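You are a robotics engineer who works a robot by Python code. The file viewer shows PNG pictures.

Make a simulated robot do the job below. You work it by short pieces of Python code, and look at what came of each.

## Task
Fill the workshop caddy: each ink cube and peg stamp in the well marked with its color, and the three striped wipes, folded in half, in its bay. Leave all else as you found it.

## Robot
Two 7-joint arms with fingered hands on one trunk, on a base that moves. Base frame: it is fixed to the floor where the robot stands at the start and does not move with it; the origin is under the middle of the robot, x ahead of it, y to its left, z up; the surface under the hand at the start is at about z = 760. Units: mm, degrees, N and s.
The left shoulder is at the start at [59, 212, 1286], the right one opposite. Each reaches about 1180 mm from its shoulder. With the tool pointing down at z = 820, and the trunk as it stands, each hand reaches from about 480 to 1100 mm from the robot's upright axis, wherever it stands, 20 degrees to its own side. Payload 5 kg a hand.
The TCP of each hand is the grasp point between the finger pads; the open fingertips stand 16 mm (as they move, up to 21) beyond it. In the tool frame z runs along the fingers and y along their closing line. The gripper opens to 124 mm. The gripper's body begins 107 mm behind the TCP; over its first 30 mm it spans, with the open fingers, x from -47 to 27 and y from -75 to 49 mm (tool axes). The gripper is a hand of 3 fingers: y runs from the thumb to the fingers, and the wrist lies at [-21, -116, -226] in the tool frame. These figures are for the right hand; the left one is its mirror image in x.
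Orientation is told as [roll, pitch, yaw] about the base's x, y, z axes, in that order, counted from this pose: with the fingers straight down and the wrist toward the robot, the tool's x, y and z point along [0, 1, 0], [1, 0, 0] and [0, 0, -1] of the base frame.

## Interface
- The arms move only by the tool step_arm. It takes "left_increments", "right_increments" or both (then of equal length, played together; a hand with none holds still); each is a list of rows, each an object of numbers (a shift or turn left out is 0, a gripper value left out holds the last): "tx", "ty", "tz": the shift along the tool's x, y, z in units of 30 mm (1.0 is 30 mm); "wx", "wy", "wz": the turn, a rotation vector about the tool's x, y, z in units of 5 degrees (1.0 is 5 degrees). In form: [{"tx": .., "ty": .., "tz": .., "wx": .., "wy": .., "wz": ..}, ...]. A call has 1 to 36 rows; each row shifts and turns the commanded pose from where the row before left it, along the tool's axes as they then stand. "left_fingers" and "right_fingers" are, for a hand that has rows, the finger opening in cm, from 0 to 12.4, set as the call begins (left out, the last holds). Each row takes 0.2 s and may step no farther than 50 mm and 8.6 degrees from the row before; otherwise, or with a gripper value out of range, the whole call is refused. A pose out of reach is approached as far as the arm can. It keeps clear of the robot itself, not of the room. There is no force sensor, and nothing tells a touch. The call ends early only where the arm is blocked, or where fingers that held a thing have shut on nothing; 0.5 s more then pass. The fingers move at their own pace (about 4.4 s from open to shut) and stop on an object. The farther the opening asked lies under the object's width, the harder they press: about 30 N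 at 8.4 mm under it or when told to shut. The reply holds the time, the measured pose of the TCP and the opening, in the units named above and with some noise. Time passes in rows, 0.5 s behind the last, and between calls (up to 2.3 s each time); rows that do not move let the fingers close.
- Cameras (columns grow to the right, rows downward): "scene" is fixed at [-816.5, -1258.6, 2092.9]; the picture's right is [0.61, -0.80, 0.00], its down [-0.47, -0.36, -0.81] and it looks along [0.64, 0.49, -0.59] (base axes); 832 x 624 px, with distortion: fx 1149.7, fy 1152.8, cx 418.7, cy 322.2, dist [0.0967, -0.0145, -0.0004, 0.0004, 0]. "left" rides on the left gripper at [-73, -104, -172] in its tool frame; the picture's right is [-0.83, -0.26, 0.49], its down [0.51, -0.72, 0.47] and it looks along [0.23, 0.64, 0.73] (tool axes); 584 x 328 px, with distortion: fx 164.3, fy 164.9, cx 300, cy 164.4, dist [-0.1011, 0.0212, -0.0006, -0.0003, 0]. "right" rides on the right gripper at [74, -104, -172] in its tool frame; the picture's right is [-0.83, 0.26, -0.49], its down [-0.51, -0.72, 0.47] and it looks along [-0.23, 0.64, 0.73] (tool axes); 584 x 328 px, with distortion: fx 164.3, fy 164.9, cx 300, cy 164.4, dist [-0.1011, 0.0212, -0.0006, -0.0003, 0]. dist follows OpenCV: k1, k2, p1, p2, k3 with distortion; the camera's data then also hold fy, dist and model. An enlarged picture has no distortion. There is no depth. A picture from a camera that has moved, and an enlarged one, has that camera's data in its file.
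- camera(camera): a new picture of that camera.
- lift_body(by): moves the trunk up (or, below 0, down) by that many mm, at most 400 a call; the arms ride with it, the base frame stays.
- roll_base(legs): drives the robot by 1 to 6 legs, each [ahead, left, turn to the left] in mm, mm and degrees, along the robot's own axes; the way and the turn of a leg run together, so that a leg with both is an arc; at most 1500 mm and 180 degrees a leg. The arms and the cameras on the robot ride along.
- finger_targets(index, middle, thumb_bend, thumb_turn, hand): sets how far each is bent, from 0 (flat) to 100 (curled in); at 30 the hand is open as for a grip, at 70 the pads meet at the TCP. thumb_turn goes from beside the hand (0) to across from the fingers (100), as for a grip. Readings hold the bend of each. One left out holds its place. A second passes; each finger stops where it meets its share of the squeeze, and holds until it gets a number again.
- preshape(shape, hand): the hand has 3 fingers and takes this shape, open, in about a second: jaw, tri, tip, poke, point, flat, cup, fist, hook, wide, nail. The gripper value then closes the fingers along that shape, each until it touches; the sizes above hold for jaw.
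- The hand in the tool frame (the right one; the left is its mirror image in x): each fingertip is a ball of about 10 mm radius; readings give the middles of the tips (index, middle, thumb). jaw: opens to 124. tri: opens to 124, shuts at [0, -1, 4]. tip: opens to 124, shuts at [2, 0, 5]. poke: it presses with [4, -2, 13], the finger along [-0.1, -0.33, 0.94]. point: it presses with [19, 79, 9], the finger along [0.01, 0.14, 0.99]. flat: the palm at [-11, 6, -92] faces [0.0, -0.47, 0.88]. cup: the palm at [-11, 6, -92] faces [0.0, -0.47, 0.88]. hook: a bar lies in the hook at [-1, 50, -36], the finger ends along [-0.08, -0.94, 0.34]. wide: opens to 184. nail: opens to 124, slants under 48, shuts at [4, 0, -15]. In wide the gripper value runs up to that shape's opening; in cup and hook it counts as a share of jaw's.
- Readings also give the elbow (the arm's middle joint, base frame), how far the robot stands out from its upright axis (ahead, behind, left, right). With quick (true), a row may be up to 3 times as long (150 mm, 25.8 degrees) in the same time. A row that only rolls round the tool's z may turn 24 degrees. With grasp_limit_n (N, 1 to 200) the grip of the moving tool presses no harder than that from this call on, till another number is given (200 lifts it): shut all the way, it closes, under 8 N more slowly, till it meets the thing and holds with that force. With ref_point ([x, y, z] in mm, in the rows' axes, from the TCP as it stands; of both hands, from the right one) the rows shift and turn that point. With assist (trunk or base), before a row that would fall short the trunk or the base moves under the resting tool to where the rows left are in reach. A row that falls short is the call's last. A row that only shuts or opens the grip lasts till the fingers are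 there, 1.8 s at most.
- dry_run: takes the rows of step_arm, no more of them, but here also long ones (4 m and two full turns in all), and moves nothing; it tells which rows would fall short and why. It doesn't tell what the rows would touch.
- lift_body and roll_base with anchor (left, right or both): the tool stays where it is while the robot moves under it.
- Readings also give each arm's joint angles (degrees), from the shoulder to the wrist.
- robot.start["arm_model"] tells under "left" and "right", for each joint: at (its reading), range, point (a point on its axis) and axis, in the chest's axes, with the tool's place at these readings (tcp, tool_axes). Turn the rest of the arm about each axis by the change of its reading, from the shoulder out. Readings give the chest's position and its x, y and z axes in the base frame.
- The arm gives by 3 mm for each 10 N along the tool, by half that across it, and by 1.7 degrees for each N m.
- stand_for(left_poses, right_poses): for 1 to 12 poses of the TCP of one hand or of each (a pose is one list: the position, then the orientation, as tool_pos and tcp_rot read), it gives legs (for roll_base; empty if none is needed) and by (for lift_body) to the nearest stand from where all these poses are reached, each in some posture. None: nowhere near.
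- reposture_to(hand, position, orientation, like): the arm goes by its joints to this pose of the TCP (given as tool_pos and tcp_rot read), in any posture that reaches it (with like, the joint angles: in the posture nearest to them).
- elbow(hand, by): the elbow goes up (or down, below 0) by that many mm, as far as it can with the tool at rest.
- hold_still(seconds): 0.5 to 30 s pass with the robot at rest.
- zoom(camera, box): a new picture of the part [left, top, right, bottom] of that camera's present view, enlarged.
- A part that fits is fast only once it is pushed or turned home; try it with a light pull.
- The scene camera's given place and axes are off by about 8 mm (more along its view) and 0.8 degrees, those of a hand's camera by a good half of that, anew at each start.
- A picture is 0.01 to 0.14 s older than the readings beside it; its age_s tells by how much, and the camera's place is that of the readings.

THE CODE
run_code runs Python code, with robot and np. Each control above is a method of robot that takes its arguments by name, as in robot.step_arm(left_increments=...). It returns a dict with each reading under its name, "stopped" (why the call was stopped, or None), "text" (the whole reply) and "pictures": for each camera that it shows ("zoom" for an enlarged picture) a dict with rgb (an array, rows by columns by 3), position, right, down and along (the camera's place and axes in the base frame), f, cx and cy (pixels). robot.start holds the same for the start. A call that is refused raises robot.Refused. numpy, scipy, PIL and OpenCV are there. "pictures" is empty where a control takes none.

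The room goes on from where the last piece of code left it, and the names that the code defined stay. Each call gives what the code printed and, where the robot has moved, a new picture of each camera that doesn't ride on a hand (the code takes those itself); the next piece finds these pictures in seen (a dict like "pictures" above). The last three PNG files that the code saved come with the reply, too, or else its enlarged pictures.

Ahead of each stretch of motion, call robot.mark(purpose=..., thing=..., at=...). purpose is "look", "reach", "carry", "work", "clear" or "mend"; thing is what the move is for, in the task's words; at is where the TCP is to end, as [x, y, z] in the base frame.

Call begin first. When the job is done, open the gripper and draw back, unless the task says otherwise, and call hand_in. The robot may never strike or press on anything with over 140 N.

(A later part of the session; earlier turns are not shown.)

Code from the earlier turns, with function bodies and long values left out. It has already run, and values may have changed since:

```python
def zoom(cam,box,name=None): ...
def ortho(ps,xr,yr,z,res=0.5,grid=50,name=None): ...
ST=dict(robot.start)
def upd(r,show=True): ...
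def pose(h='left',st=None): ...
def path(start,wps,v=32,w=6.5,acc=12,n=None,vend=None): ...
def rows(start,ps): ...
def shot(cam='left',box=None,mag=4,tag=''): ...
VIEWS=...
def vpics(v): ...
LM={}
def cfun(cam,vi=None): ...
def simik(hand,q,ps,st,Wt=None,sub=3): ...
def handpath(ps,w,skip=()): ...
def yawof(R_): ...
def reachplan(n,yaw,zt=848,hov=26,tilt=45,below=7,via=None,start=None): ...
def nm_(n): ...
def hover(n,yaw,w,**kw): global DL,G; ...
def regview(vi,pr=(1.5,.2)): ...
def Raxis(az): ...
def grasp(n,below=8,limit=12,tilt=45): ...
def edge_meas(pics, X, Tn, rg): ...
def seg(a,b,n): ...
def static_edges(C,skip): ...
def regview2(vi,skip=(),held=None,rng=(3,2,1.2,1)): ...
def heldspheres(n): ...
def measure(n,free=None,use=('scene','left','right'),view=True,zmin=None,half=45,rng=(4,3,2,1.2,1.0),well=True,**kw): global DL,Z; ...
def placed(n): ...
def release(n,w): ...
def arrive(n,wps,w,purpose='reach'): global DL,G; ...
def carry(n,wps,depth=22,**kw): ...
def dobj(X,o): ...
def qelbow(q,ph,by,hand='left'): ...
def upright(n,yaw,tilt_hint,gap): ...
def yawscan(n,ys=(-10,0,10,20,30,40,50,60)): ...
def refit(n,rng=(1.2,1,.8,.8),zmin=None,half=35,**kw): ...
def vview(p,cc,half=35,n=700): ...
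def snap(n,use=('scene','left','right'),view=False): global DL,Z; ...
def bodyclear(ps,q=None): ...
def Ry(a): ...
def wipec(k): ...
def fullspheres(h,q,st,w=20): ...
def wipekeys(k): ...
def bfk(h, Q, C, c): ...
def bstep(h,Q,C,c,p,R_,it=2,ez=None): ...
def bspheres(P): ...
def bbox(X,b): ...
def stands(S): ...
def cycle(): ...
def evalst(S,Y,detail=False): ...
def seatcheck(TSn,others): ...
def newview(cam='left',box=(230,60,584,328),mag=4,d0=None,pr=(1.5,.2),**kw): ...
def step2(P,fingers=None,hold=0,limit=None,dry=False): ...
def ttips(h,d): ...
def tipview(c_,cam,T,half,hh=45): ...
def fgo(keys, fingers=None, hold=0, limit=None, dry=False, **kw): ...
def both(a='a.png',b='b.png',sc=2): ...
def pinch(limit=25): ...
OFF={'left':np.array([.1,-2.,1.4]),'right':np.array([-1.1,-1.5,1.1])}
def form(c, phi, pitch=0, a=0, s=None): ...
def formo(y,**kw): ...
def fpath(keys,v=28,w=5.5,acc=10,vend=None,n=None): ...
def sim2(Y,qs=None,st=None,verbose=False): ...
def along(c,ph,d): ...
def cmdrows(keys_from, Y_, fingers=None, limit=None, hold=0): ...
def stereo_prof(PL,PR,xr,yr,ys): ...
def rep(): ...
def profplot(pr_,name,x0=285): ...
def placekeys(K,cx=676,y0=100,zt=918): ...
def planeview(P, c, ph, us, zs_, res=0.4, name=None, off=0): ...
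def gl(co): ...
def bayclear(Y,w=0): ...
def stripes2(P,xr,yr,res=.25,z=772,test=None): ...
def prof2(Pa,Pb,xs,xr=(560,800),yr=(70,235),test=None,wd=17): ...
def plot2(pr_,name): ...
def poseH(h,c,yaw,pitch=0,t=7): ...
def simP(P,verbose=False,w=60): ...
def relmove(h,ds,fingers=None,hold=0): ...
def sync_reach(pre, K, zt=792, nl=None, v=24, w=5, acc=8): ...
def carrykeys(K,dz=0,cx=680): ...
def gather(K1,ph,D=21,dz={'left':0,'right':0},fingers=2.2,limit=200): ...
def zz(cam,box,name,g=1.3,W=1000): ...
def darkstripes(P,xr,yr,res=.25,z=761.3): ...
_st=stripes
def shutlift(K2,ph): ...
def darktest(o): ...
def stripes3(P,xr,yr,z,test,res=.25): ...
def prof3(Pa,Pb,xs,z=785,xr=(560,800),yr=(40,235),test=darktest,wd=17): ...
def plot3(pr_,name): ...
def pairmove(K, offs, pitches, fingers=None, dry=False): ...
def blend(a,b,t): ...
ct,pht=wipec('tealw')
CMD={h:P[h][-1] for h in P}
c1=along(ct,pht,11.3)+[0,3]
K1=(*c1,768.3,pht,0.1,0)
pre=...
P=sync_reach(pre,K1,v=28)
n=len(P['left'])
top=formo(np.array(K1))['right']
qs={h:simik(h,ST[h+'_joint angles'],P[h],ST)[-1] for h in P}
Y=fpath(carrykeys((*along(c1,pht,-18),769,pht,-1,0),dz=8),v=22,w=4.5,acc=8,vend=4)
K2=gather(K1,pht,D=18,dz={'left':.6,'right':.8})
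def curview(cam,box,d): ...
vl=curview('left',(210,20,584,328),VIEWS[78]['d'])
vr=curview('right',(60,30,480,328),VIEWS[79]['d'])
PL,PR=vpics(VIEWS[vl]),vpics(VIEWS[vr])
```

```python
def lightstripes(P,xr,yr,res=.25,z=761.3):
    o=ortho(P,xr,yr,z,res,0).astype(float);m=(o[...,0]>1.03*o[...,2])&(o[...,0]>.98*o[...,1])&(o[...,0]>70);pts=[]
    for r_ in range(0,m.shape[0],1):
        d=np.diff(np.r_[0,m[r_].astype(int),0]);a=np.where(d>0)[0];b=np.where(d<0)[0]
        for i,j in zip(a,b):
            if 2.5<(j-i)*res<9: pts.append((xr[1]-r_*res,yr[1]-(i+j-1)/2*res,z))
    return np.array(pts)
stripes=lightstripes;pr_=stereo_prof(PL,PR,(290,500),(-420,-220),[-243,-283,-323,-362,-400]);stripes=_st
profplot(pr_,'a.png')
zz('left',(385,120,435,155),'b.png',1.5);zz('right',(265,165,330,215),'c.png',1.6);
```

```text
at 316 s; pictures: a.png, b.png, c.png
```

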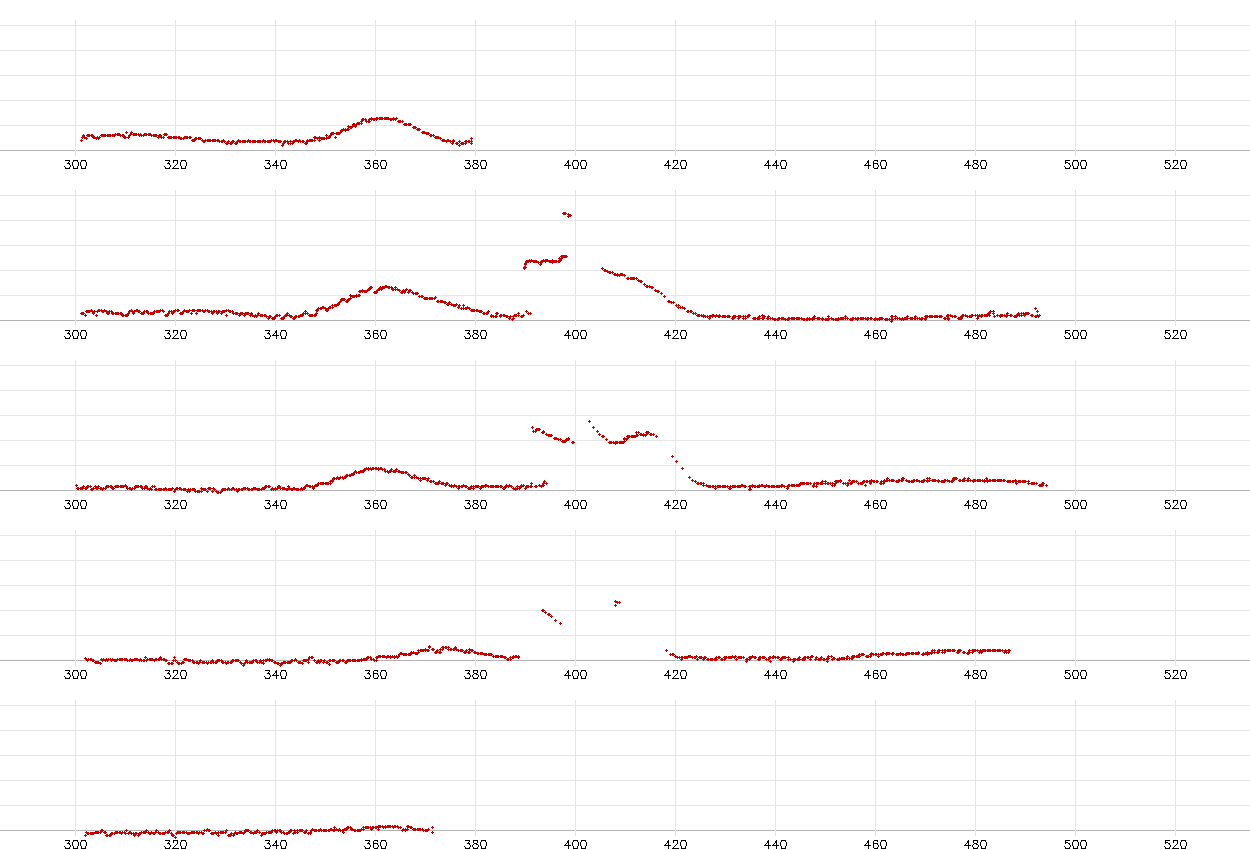

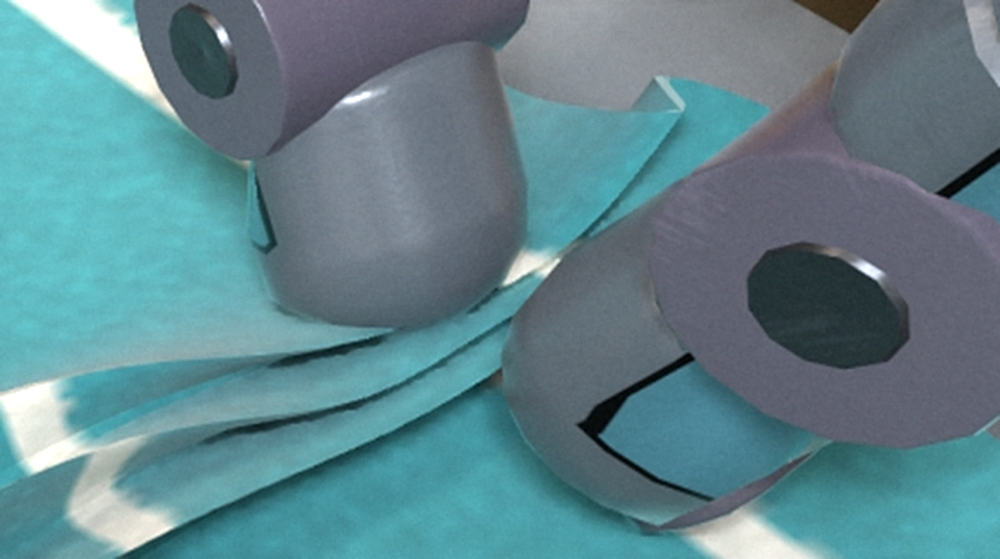

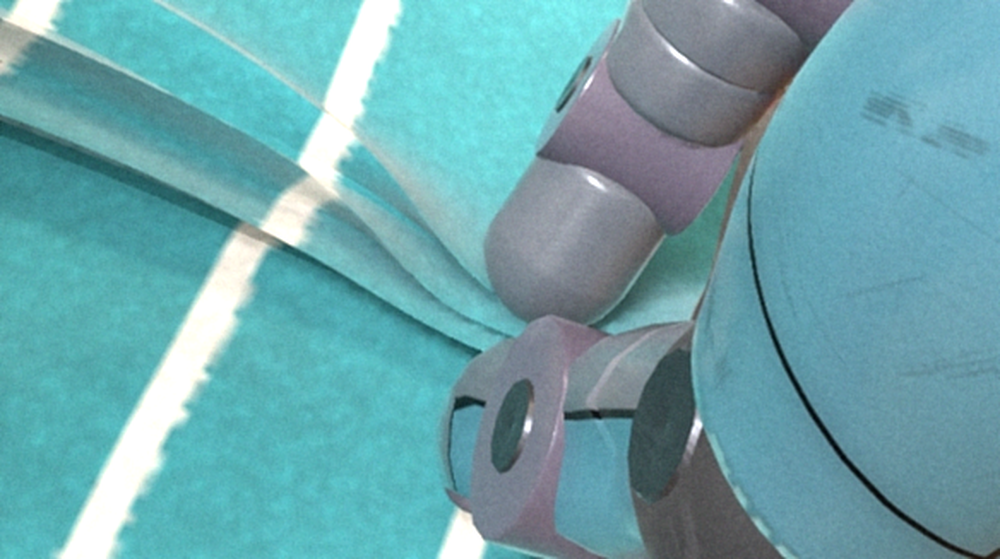

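```python
robot.mark(purpose='carry',thing='teal striped wipe',at=[759.,185.,815.])
c2=np.array(K2[:2]);Y_=[(*c2,z,pht,-1,0) for z in(768.2,768.4,769,770,772,776,782,789,794,796)]
r=upd(robot.step_arm(**cmdrows(K2,Y_,0,15)));K3=Y_[-1]
rep();zz('left',(345,105,450,180),'a.png',1.5);zz('right',(165,115,330,215),'b.png',1.5);zz('left',(385,120,435,155),'c.png',1.5);
```

```text
left pos [ 403.2 -237.6  800.1] slope -1.00 w 9.2 [70.0, 100.0, 68.0, 100.0] [[-3.3, 9.5, 3.9], [-0.9, -11.2, 2.3]] [[412.3, -244.3, 797.9], [392.0, -239.5, 799.5]]
right pos [ 397.1 -402.5  801.6] slope -0.90 w 8.8 [71.0, 100.0, 68.0, 100.0] [[3.2, 7.1, 3.0], [-0.2, -9.5, 1.7]] [[403.1, -399.3, 798.9], [386.5, -402.9, 799.8]]
at 319 s; pictures: scene, a.png, b.png, c.png
```

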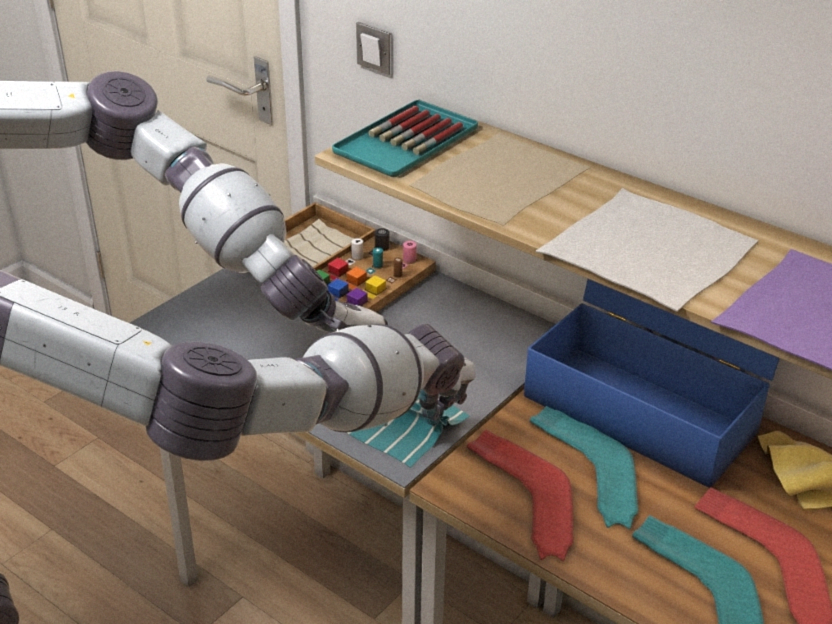

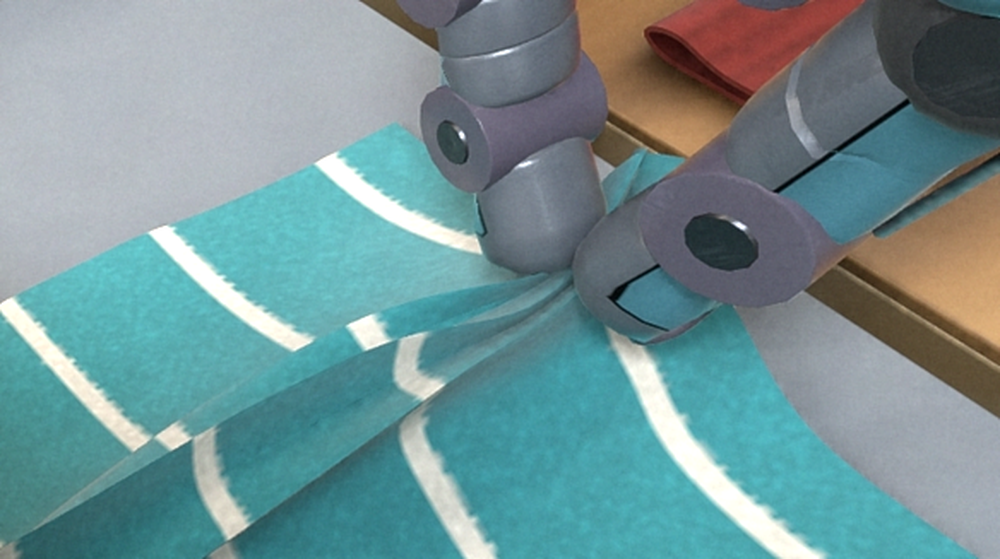

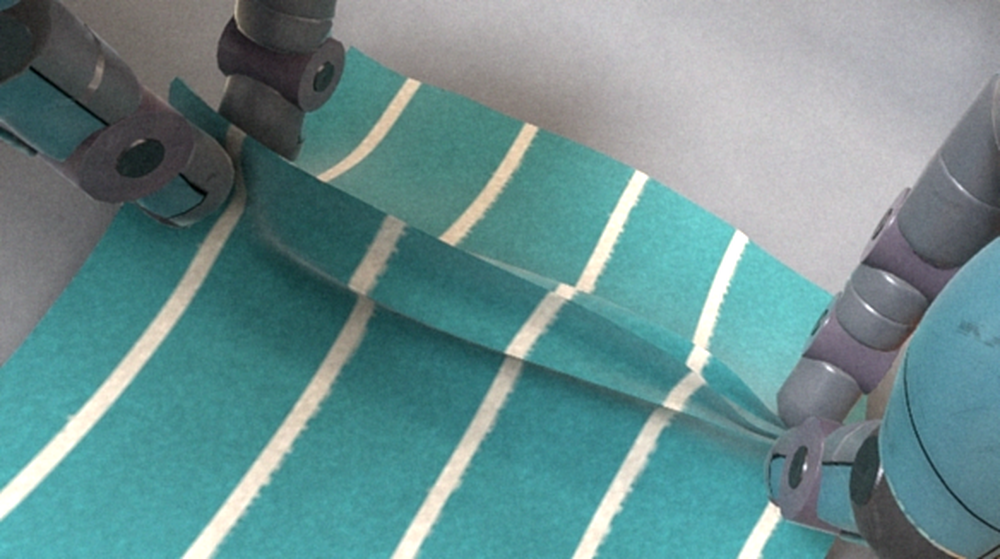

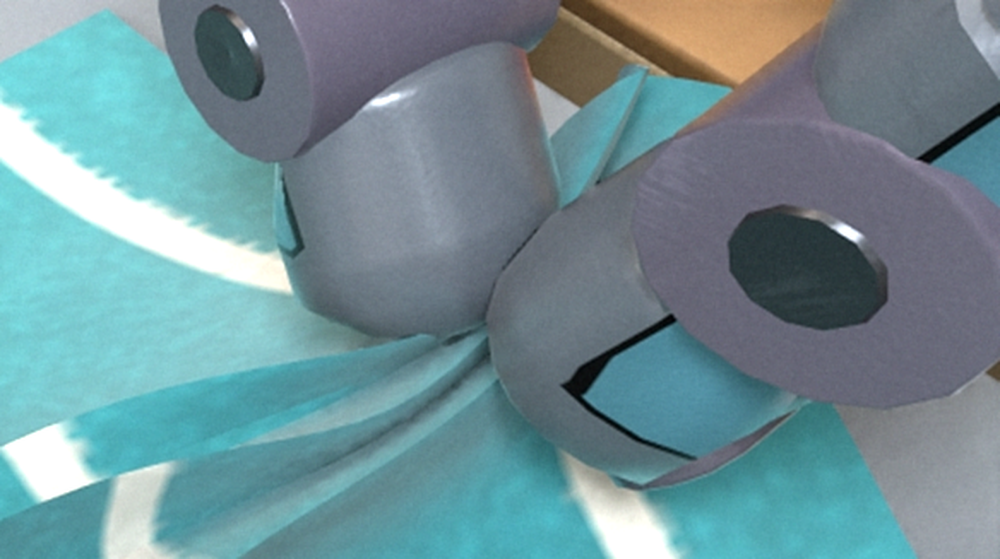

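```python
robot.mark(purpose='mend',thing='teal striped wipe: take a deeper hold',at=[397.,-402.,780.])
f3=formo(np.array(K3,float))['right']
ps=[(f3[0]+[0,0,-d],f3[1]) for d in(0,0,.5,3,8,14,18.5,20.5)]
r=upd(robot.step_arm(right_increments=rows(f3,ps),right_fingers=3.0));CMD['right']=ps[-1]
rep();zz('left',(345,105,450,180),'a.png',1.5);zz('right',(165,115,330,215),'b.png',1.5)
vl=curview('left',(210,20,584,328),VIEWS[78]['d']);vr=curview('right',(60,30,480,328),VIEWS[79]['d'])
PL,PR=vpics(VIEWS[vl]),vpics(VIEWS[vr])
stripes=lightstripes;pr_=stereo_prof(PL,PR,(290,500),(-420,-220),[-243,-283,-323,-362,-400]);stripes=_st
profplot(pr_,'c.png')
```

```text
left pos [ 403.  -237.7  799.9] slope -1.10 w 9.2 [70.0, 100.0, 68.0, 100.0] [[-3.3, 9.5, 3.9], [-0.9, -11.2, 2.3]] [[412.1, -244.4, 797.6], [391.8, -239.6, 799.3]]
right pos [ 397.9 -402.2  781.1] slope -0.90 w 31.2 [59.0, 93.0, 60.0, 100.0] [[2.3, 24.8, 5.5], [0.5, -25.9, 2.7]] [[421.5, -399.5, 775.5], [370.9, -401.7, 778.7]]
at 322 s; pictures: scene, a.png, b.png, c.png
```

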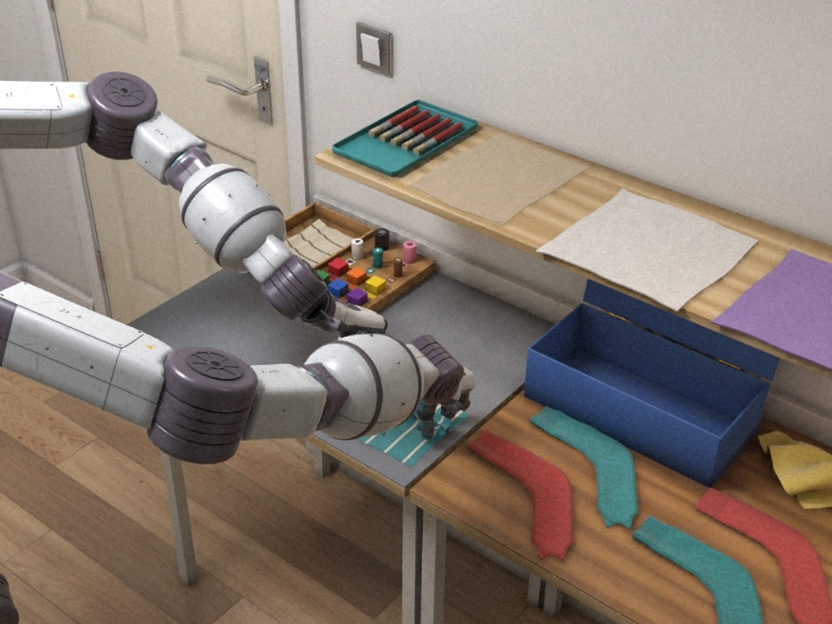

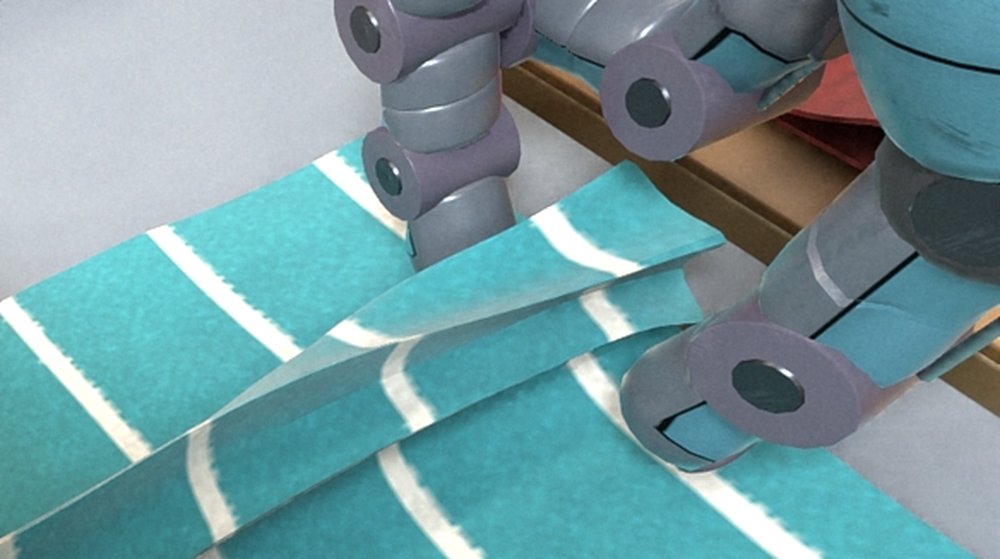

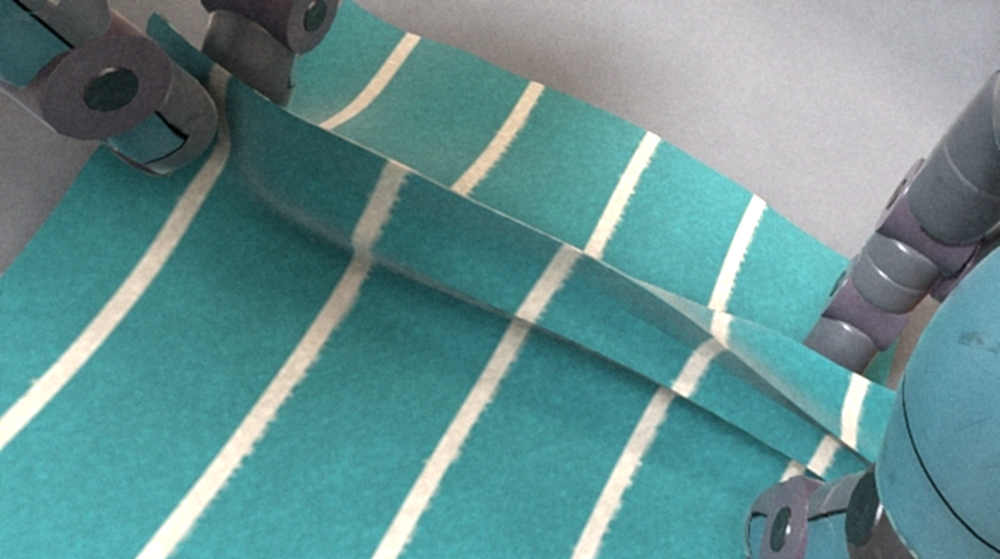

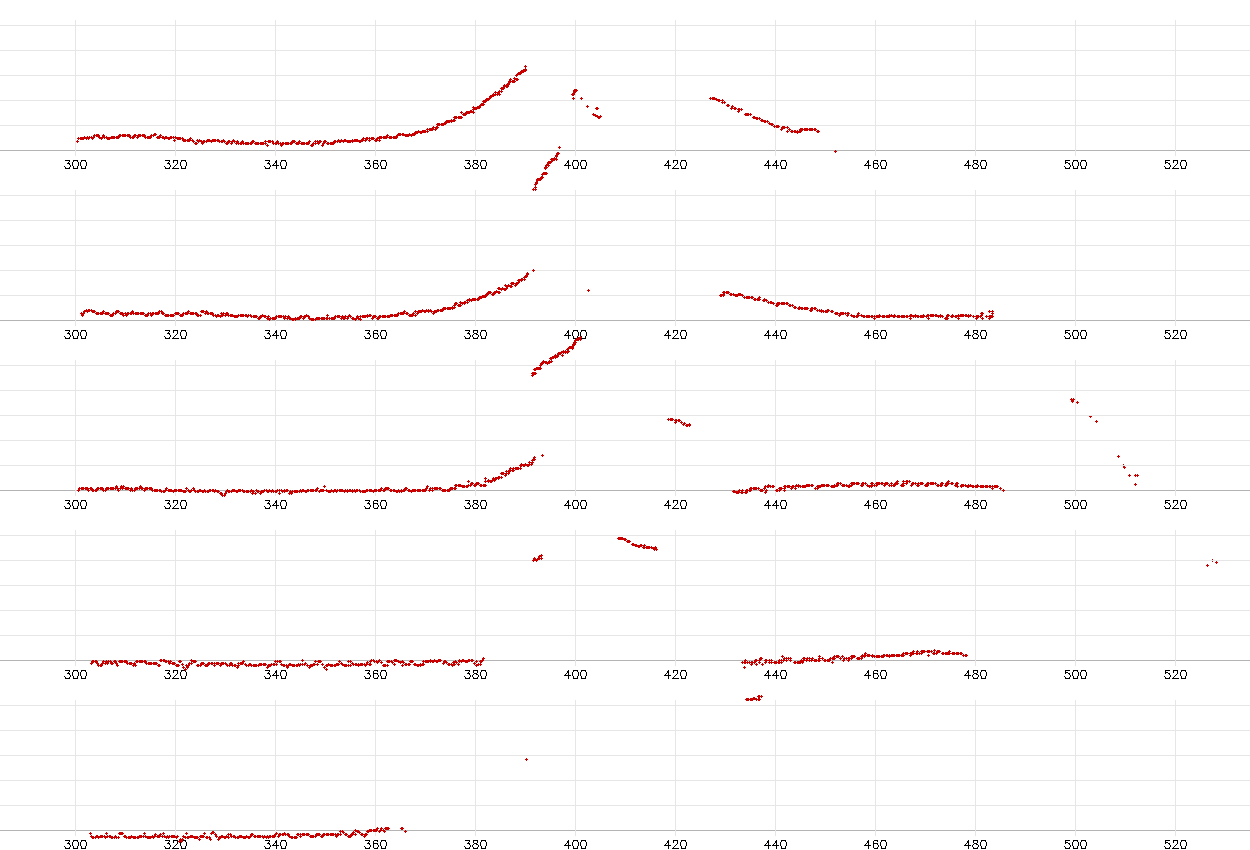

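```python
p,R_=CMD['right'];ps=[(p+[dx,0,dz],R_) for dx,dz in[(.7,-1.3),(1.5,-2.5),(2,-2.8),(2,-2.8),(2,-2.8),(2,-2.8),(2,-2.8),(2,-2.8),(2,-2.5)]]
r=upd(robot.step_arm(right_increments=rows(CMD['right'],ps),right_fingers=0,grasp_limit_n=15));CMD['right']=ps[-1]
rep();zz('left',(345,105,450,180),'a.png',1.5);zz('right',(165,115,330,215),'b.png',1.5);
```

```text
left pos [ 403.  -237.7  799.9] slope -1.10 w 9.2 [70.0, 100.0, 68.0, 100.0] [[-3.3, 9.5, 3.9], [-0.9, -11.2, 2.3]] [[412.1, -244.4, 797.6], [391.8, -239.6, 799.3]]
right pos [ 399.1 -402.2  777.5] slope -0.90 w 0.0 [68.0, 97.0, 69.0, 100.0] [[3.9, 6.0, 5.2], [0.1, -14.7, 3.8]] [[403.9, -398.0, 772.8], [383.2, -401.9, 773.8]]
at 324 s; pictures: scene, a.png, b.png
```

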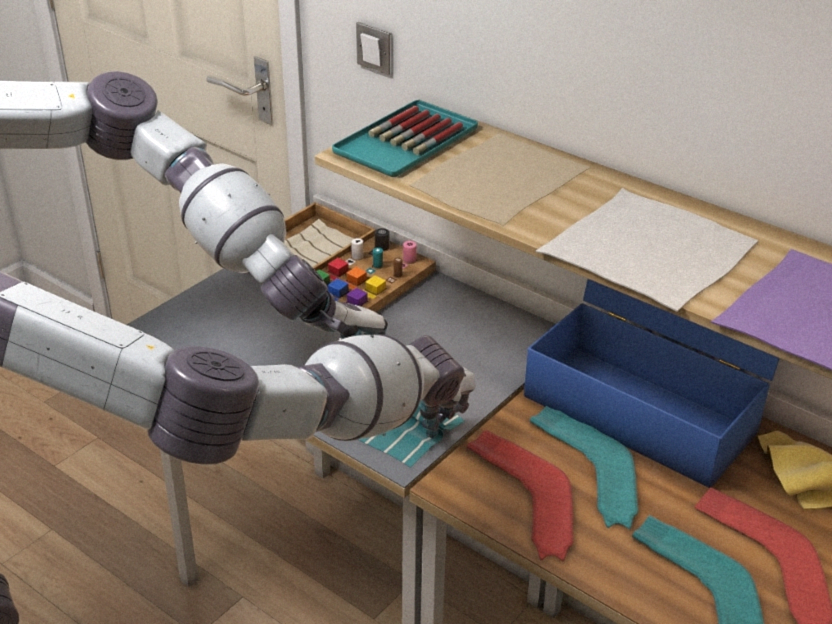

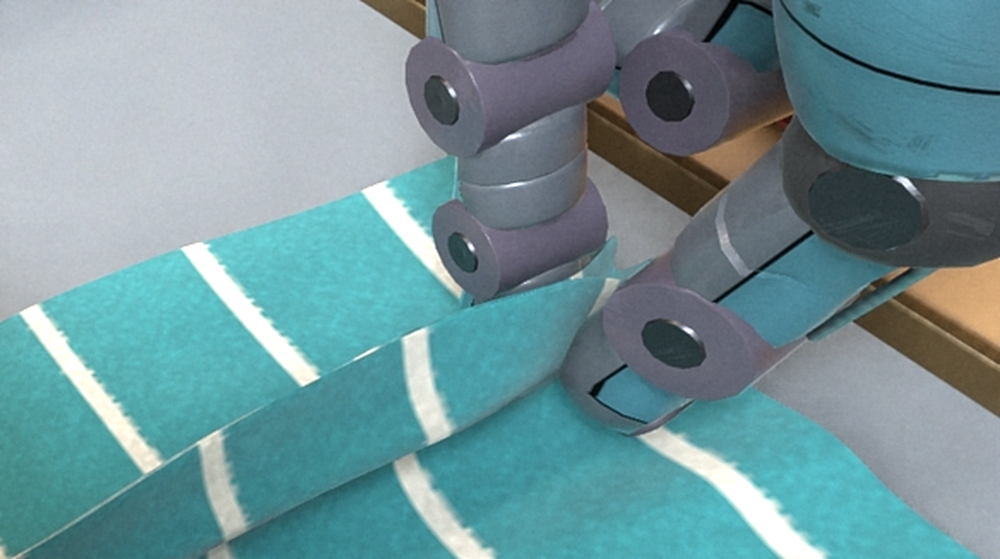

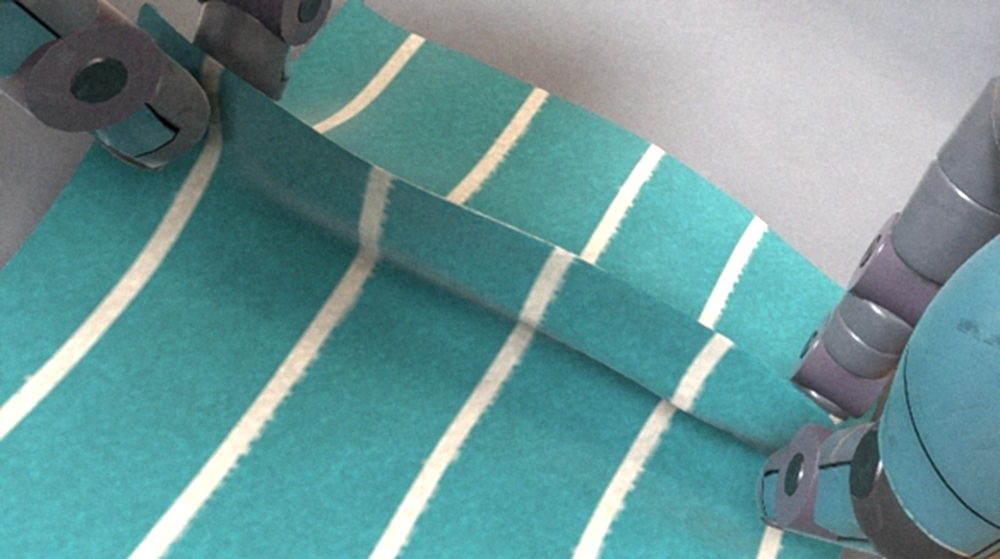

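```python
robot.mark(purpose='carry',thing='teal striped wipe',at=[761.,188.,824.])
OFF0={h:OFF[h].copy() for h in OFF};OFF['right']=OFF0['right']+[0,0,6];OFF['left']=OFF0['left']-[0,0,6]
K3b=(K3[0]+1,K3[1],787,K3[3],-1,0)
keys=[K3b,(K3b[0]+2,K3b[1]+5,865,K3b[3]-1,0,.02),(410,-215,912,-9,0,.08),(425,0,924,-20,0,.2),(462,128,929,-38,0,.42),(560,150,931,-68,0,.75)]
kk=[keys[-1],(640,122,936,-85,0,.95),(679,97,924,-91.4,0,1),(680,90,882,-91.4,0,1),(680.5,140,852,-91.4,10,1),(681,188,816,-91.4,17,1)]
Y=fpath(keys,v=26,w=4.5,acc=8);print(len(Y),sim2(np.r_[Y,fpath(kk,v=18,w=4)])[0])
t_=fgo(keys,dry=True,v=26,w=4.5,acc=8);print(t_[:120])
if len(Y)<=36 and t_.startswith('every row'):
    r=fgo(keys,v=26,w=4.5,acc=8);K4=keys[-1]
    rep();print(sim2(fpath(kk,v=18,w=4))[0])
    zs=zoom('scene',(190,160,350,280),'c.png');both()
```

```text
33 [('r-j2', 12), ('r-j6', 15), ('l-j3', 16), ('l-j5', 22), ('l-j2', 22), ('l-handle', 25)]
every row is in reach
left fingertips at the last pose, as now bent (base frame): [[634.0, 172.0, 934.0], [629.0, 184.0,
left err [-2.05  1.28 -1.35] pos [632.0, 182.4, 938.7] w 3.6 elbow [331.0, 621.0, 1323.0] q [121.8, 47.5, -118.6, 89.2, 93.8, -29.6, -15.5] tips [[-2.6, 9.6, 5.4], [0.3, -11.1, 3.7]]
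right err [1.36 0.09 0.49] pos [486.1, 118.6, 929.1] w 0.0 elbow [107.0, -232.1, 1120.1] q [91.8, 19.0, -88.3, 106.4, 23.0, -93.9, 137.9] tips [[3.9, 6.0, 5.2], [-1.0, -14.2, 4.6]]
left pos [632.  182.4 938.7] slope 0.00 w 3.6 [69.0, 100.0, 69.0, 100.0] [[-2.6, 9.6, 5.4], [0.3, -11.1, 3.7]] [[633.6, 170.8, 928.3], [629.8, 191.3, 930.6]]
right pos [486.1 118.6 929.1] slope -0.20 w 0.0 [68.0, 100.0, 69.0, 100.0] [[3.9, 6.0, 5.2], [-1.0, -14.2, 4.6]] [[493.1, 115.5, 932.4], [479.8, 131.4, 930.5]]
[('r-j2', 12), ('r-j6', 15), ('l-handle', 25), ('l-j5', 25), ('mutual', 26), ('l-j3', 30)]
at 332 s; pictures: scene, c.png, a.png, b.png
```

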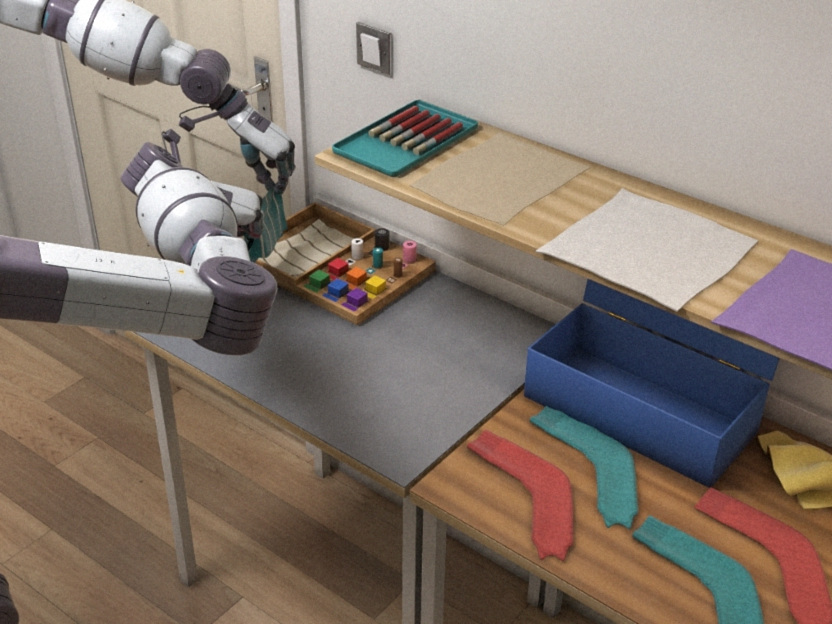

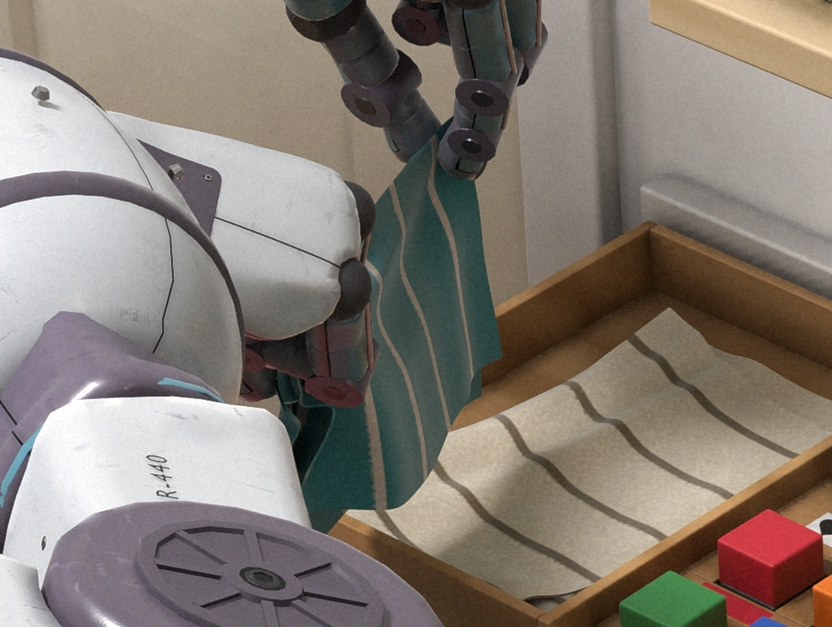

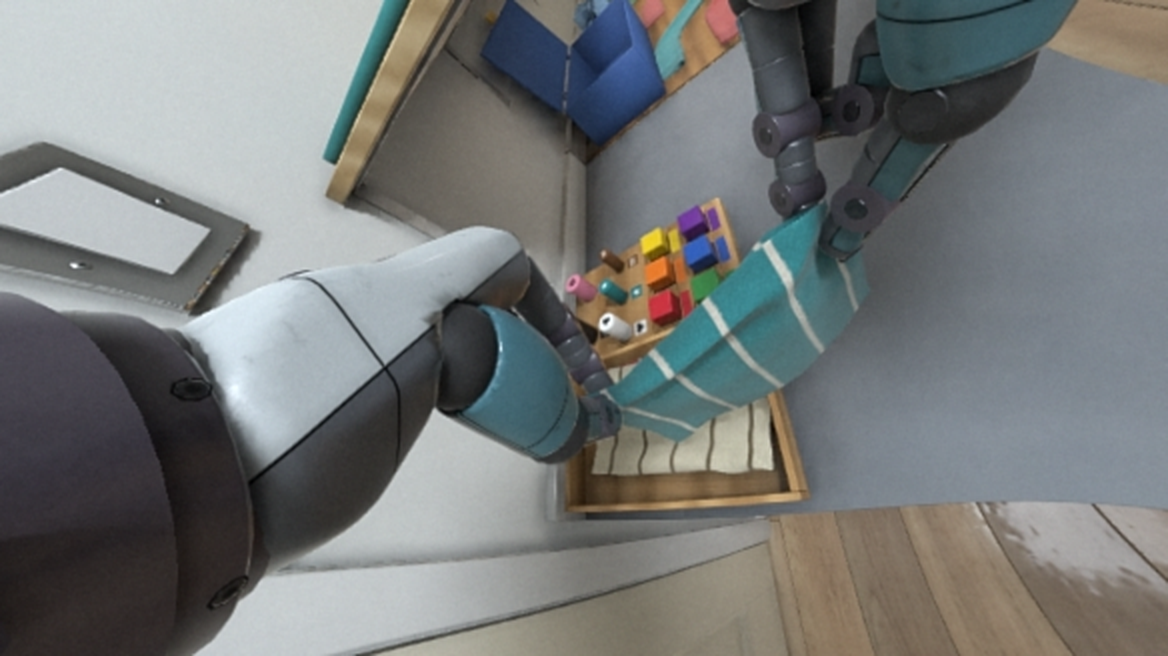

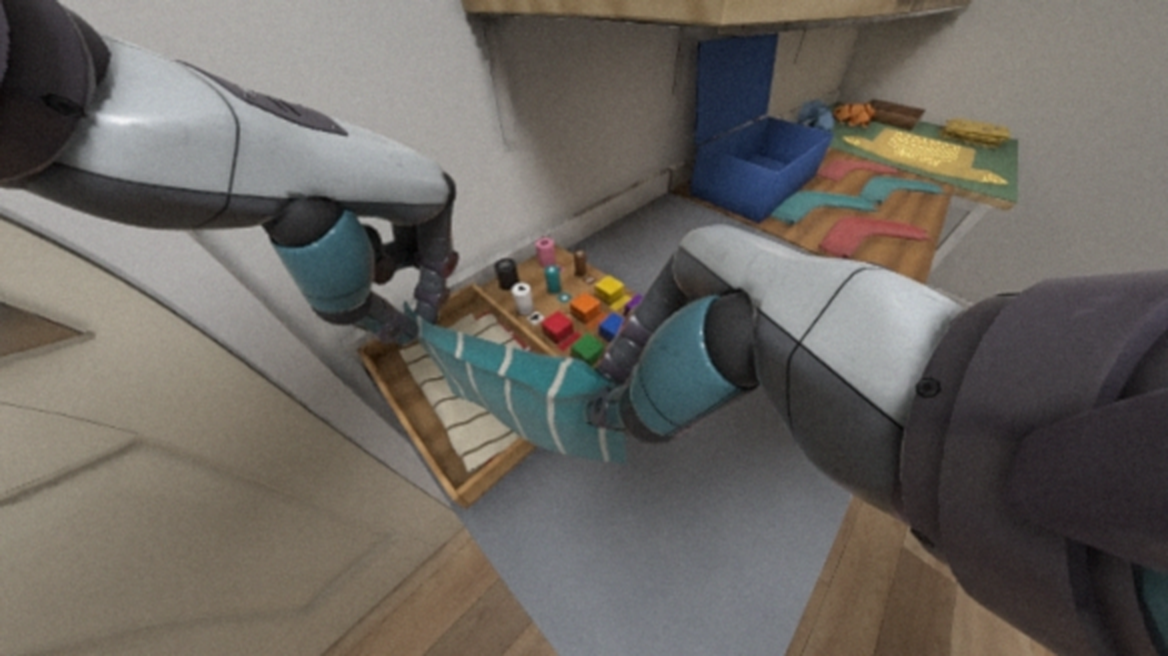

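```python
kk=[K4,(640,122,936,-85,0,.95),(680,91,922,-91.4,0,1),(681,91,893,-91.4,1,1),(681.5,140,860,-91.4,10,1),(682,190,815,-91.4,17,1)]
Y=fpath(kk,v=18,w=4,acc=8,vend=4);print(len(Y),sim2(Y)[0],simP({h:[formo(y)[h] for y in Y] for h in('left','right')},w=0))
r=fgo(kk,v=18,w=4,acc=8,vend=4);K5=kk[-1]
rep()
zr=zz('right',(185,145,335,245),'b.png',1.5);zs=zz('scene',(245,195,370,290),'c.png',1.2);ortho([cfun('right',74)(zr)],(545,815),(30,250),779,.35,20,'a.png');
```

```text
21 [('r-j2', 12), ('r-j6', 15), ('l-handle', 23), ('l-j5', 25), ('mutual', 26), ('l-j3', 29)] [('r-j2', 12), ('r-j6', 15), ('r-bayleft', 16), ('r-bayfront', 17), ('l-handle', 23), ('l-bayleft', 24)]
left err [ 0.36 -0.47 -0.31] pos [761.4, 190.2, 823.7] w 0.2 elbow [332.9, 532.1, 1125.2] q [88.8, 35.4, -77.5, 42.5, 137.8, -49.2, -106.3] tips [[-2.6, 9.6, 5.4], [0.3, -11.1, 3.7]]
right err [ 0.64 -0.93 -1.44] pos [600.6, 191.4, 811.0] w 0.0 elbow [157.9, 12.0, 1044.0] q [81.6, -10.7, -91.9, 59.9, 0.8, -99.9, 147.1] tips [[3.9, 6.0, 5.2], [-1.0, -14.2, 4.6]]
left pos [761.4 190.2 823.7] slope 16.60 w 0.2 [68.0, 100.0, 70.0, 100.0] [[-2.6, 9.6, 5.4], [0.3, -11.1, 3.7]] [[759.5, 177.5, 816.1], [764.5, 197.6, 812.7]]
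right pos [600.6 191.4 811. ] slope 16.70 w 0.0 [68.0, 100.0, 69.0, 100.0] [[3.9, 6.0, 5.2], [-1.0, -14.2, 4.6]] [[606.2, 185.1, 816.7], [600.4, 203.4, 808.6]]
at 337 s; pictures: scene, b.png, c.png, a.png
```

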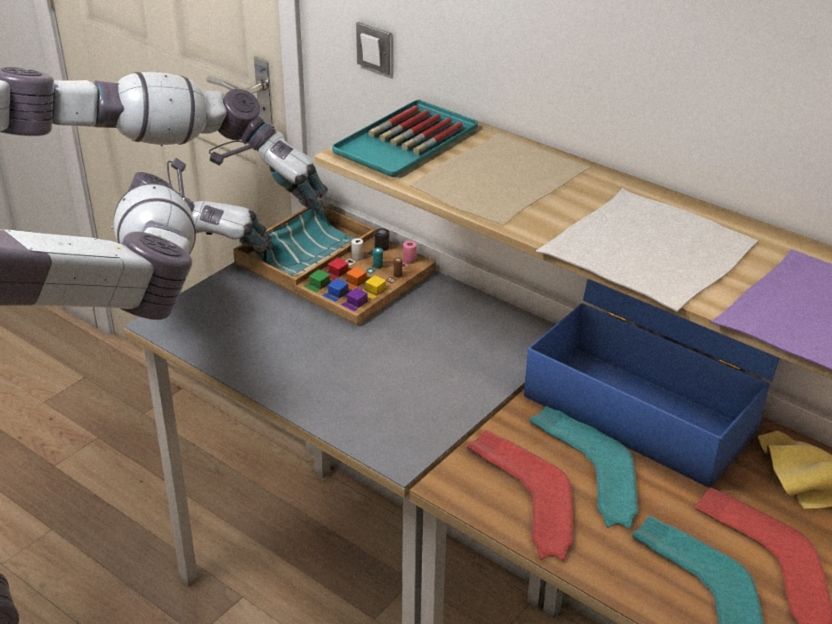

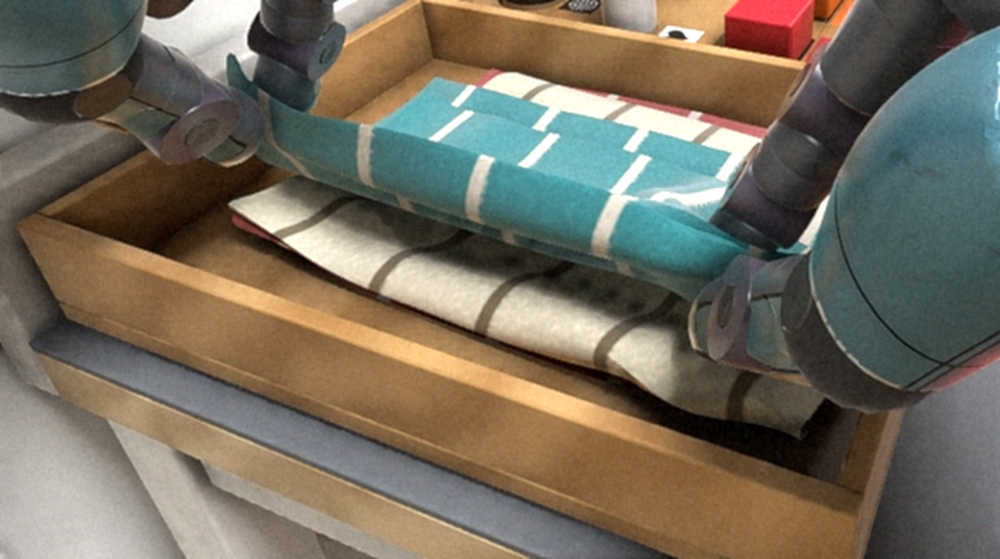

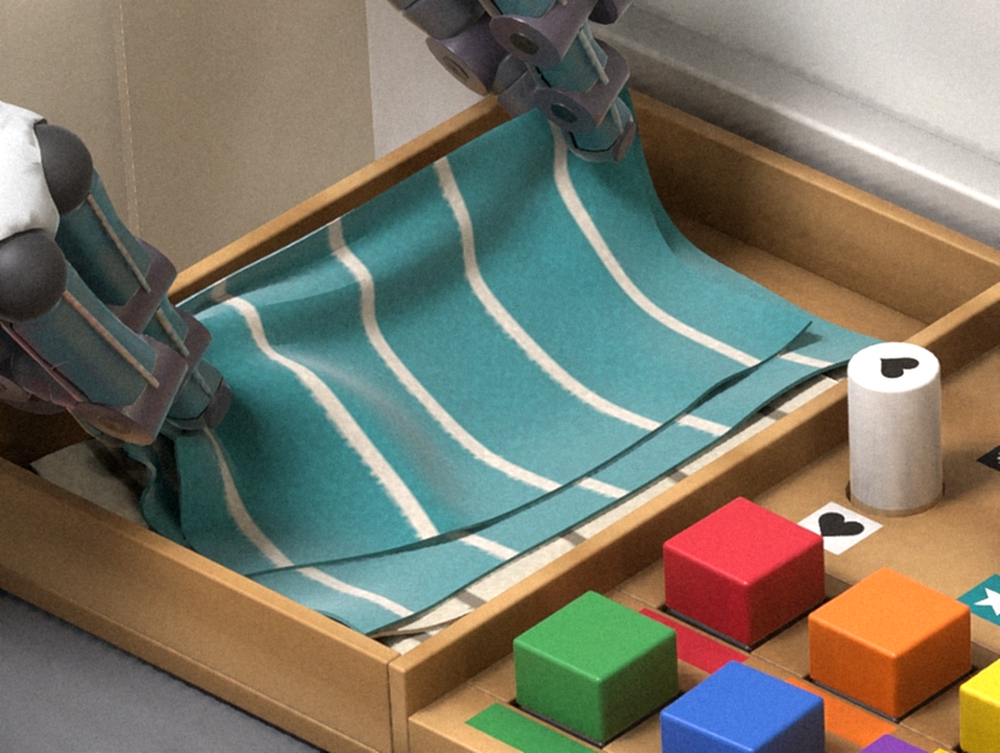

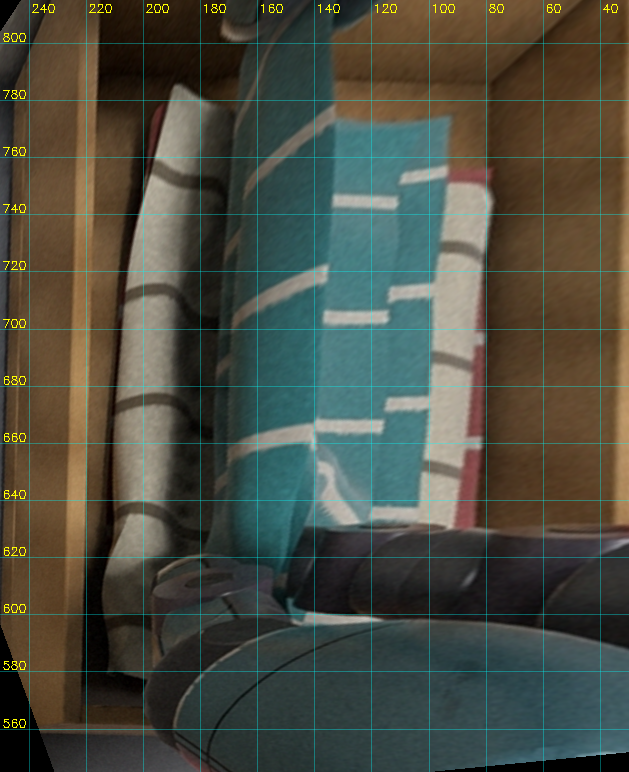

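```python
ortho([cfun('scene')(zs)],(545,815),(30,250),779,.35,20,'a.png')
zl=zz('left',(290,70,470,245),'b.png',1.5,900);ortho([cfun('left',73)(zl)],(545,815),(30,250),779,.35,20,'c.png');
```

```text
at 340 s; pictures: a.png, b.png, c.png
```

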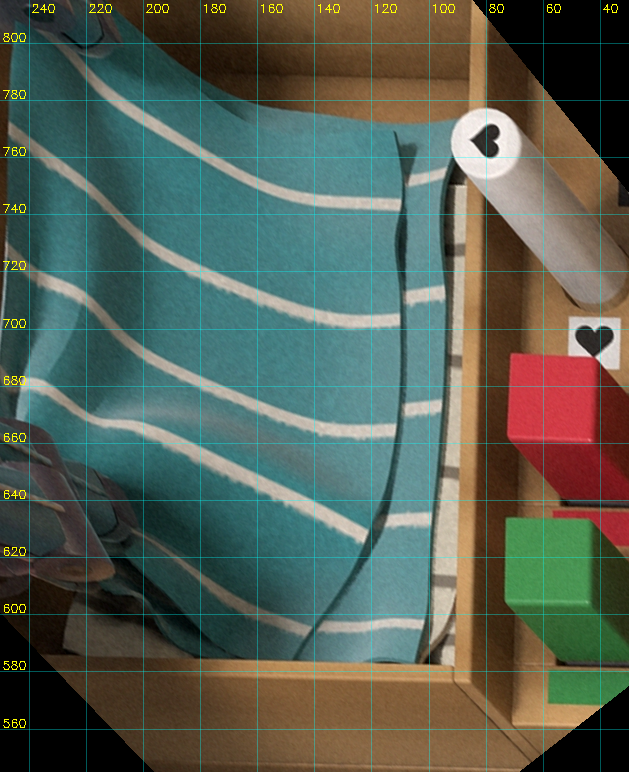

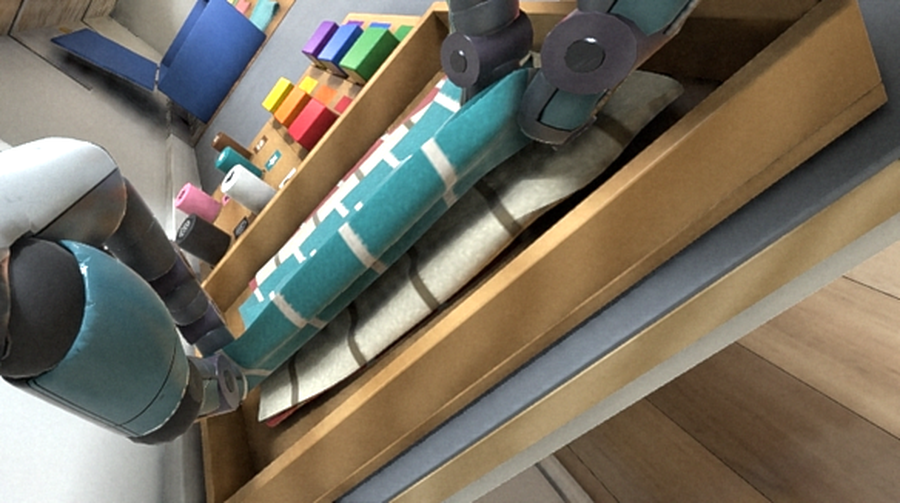

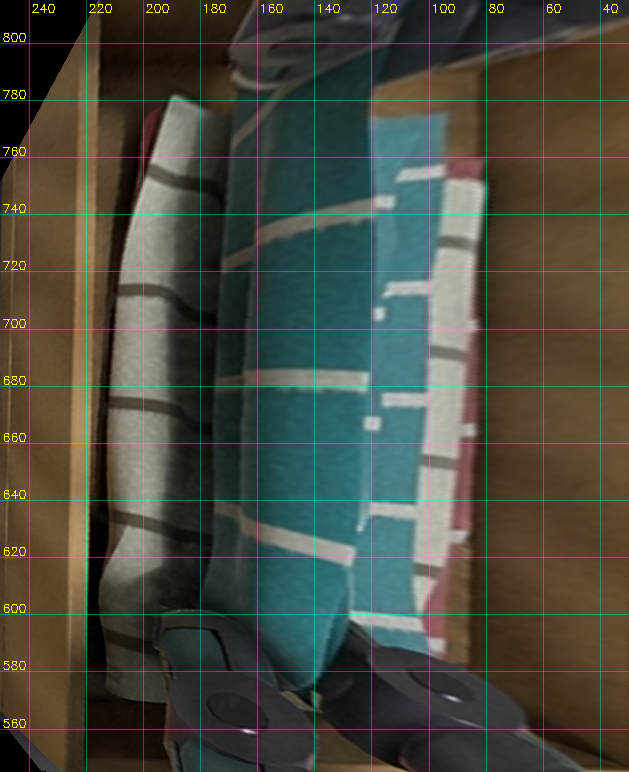

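```python
f5=formo(np.array(K5,float));CMD={h:f5[h] for h in f5}
ts=(.1,.3,.55,.78,.94,1)
P={'right':[(f5['right'][0]+np.array([2,-24,-3.])*t+[0,0,5*np.sin(np.pi*t)],f5['right'][1]) for t in ts],'left':[(f5['left'][0]+np.array([0,0,-7.])*t,f5['left'][1]) for t in ts]}
print(simP(P,w=0))
r=upd(robot.step_arm(**{h+'_increments':rows(CMD[h],P[h]) for h in P}));CMD={h:P[h][-1] for h in P}
rep()
zr=zz('right',(185,145,335,245),'b.png',1.5);zs=zz('scene',(245,195,370,290),'c.png',1.2);ortho([cfun('scene')(zs)],(545,815),(30,250),779,.35,20,'a.png');
```

```text
[('r-j2', 13), ('r-bayfront', 16), ('l-bayleft', 18), ('r-bayleft', 18), ('l-handle', 23), ('mutual', 26)]
left pos [761.2 190.  817.1] slope 16.90 w 0.0 [68.0, 100.0, 70.0, 100.0] [[-2.6, 9.6, 5.4], [0.3, -11.1, 3.7]] [[759.3, 177.3, 809.6], [764.2, 197.3, 806.1]]
right pos [601.7 168.1 809.1] slope 16.70 w 0.0 [68.0, 100.0, 69.0, 100.0] [[3.9, 6.0, 5.2], [-1.0, -14.2, 4.6]] [[607.3, 161.8, 814.8], [601.5, 180.1, 806.7]]
at 344 s; pictures: scene, b.png, c.png, a.png
```

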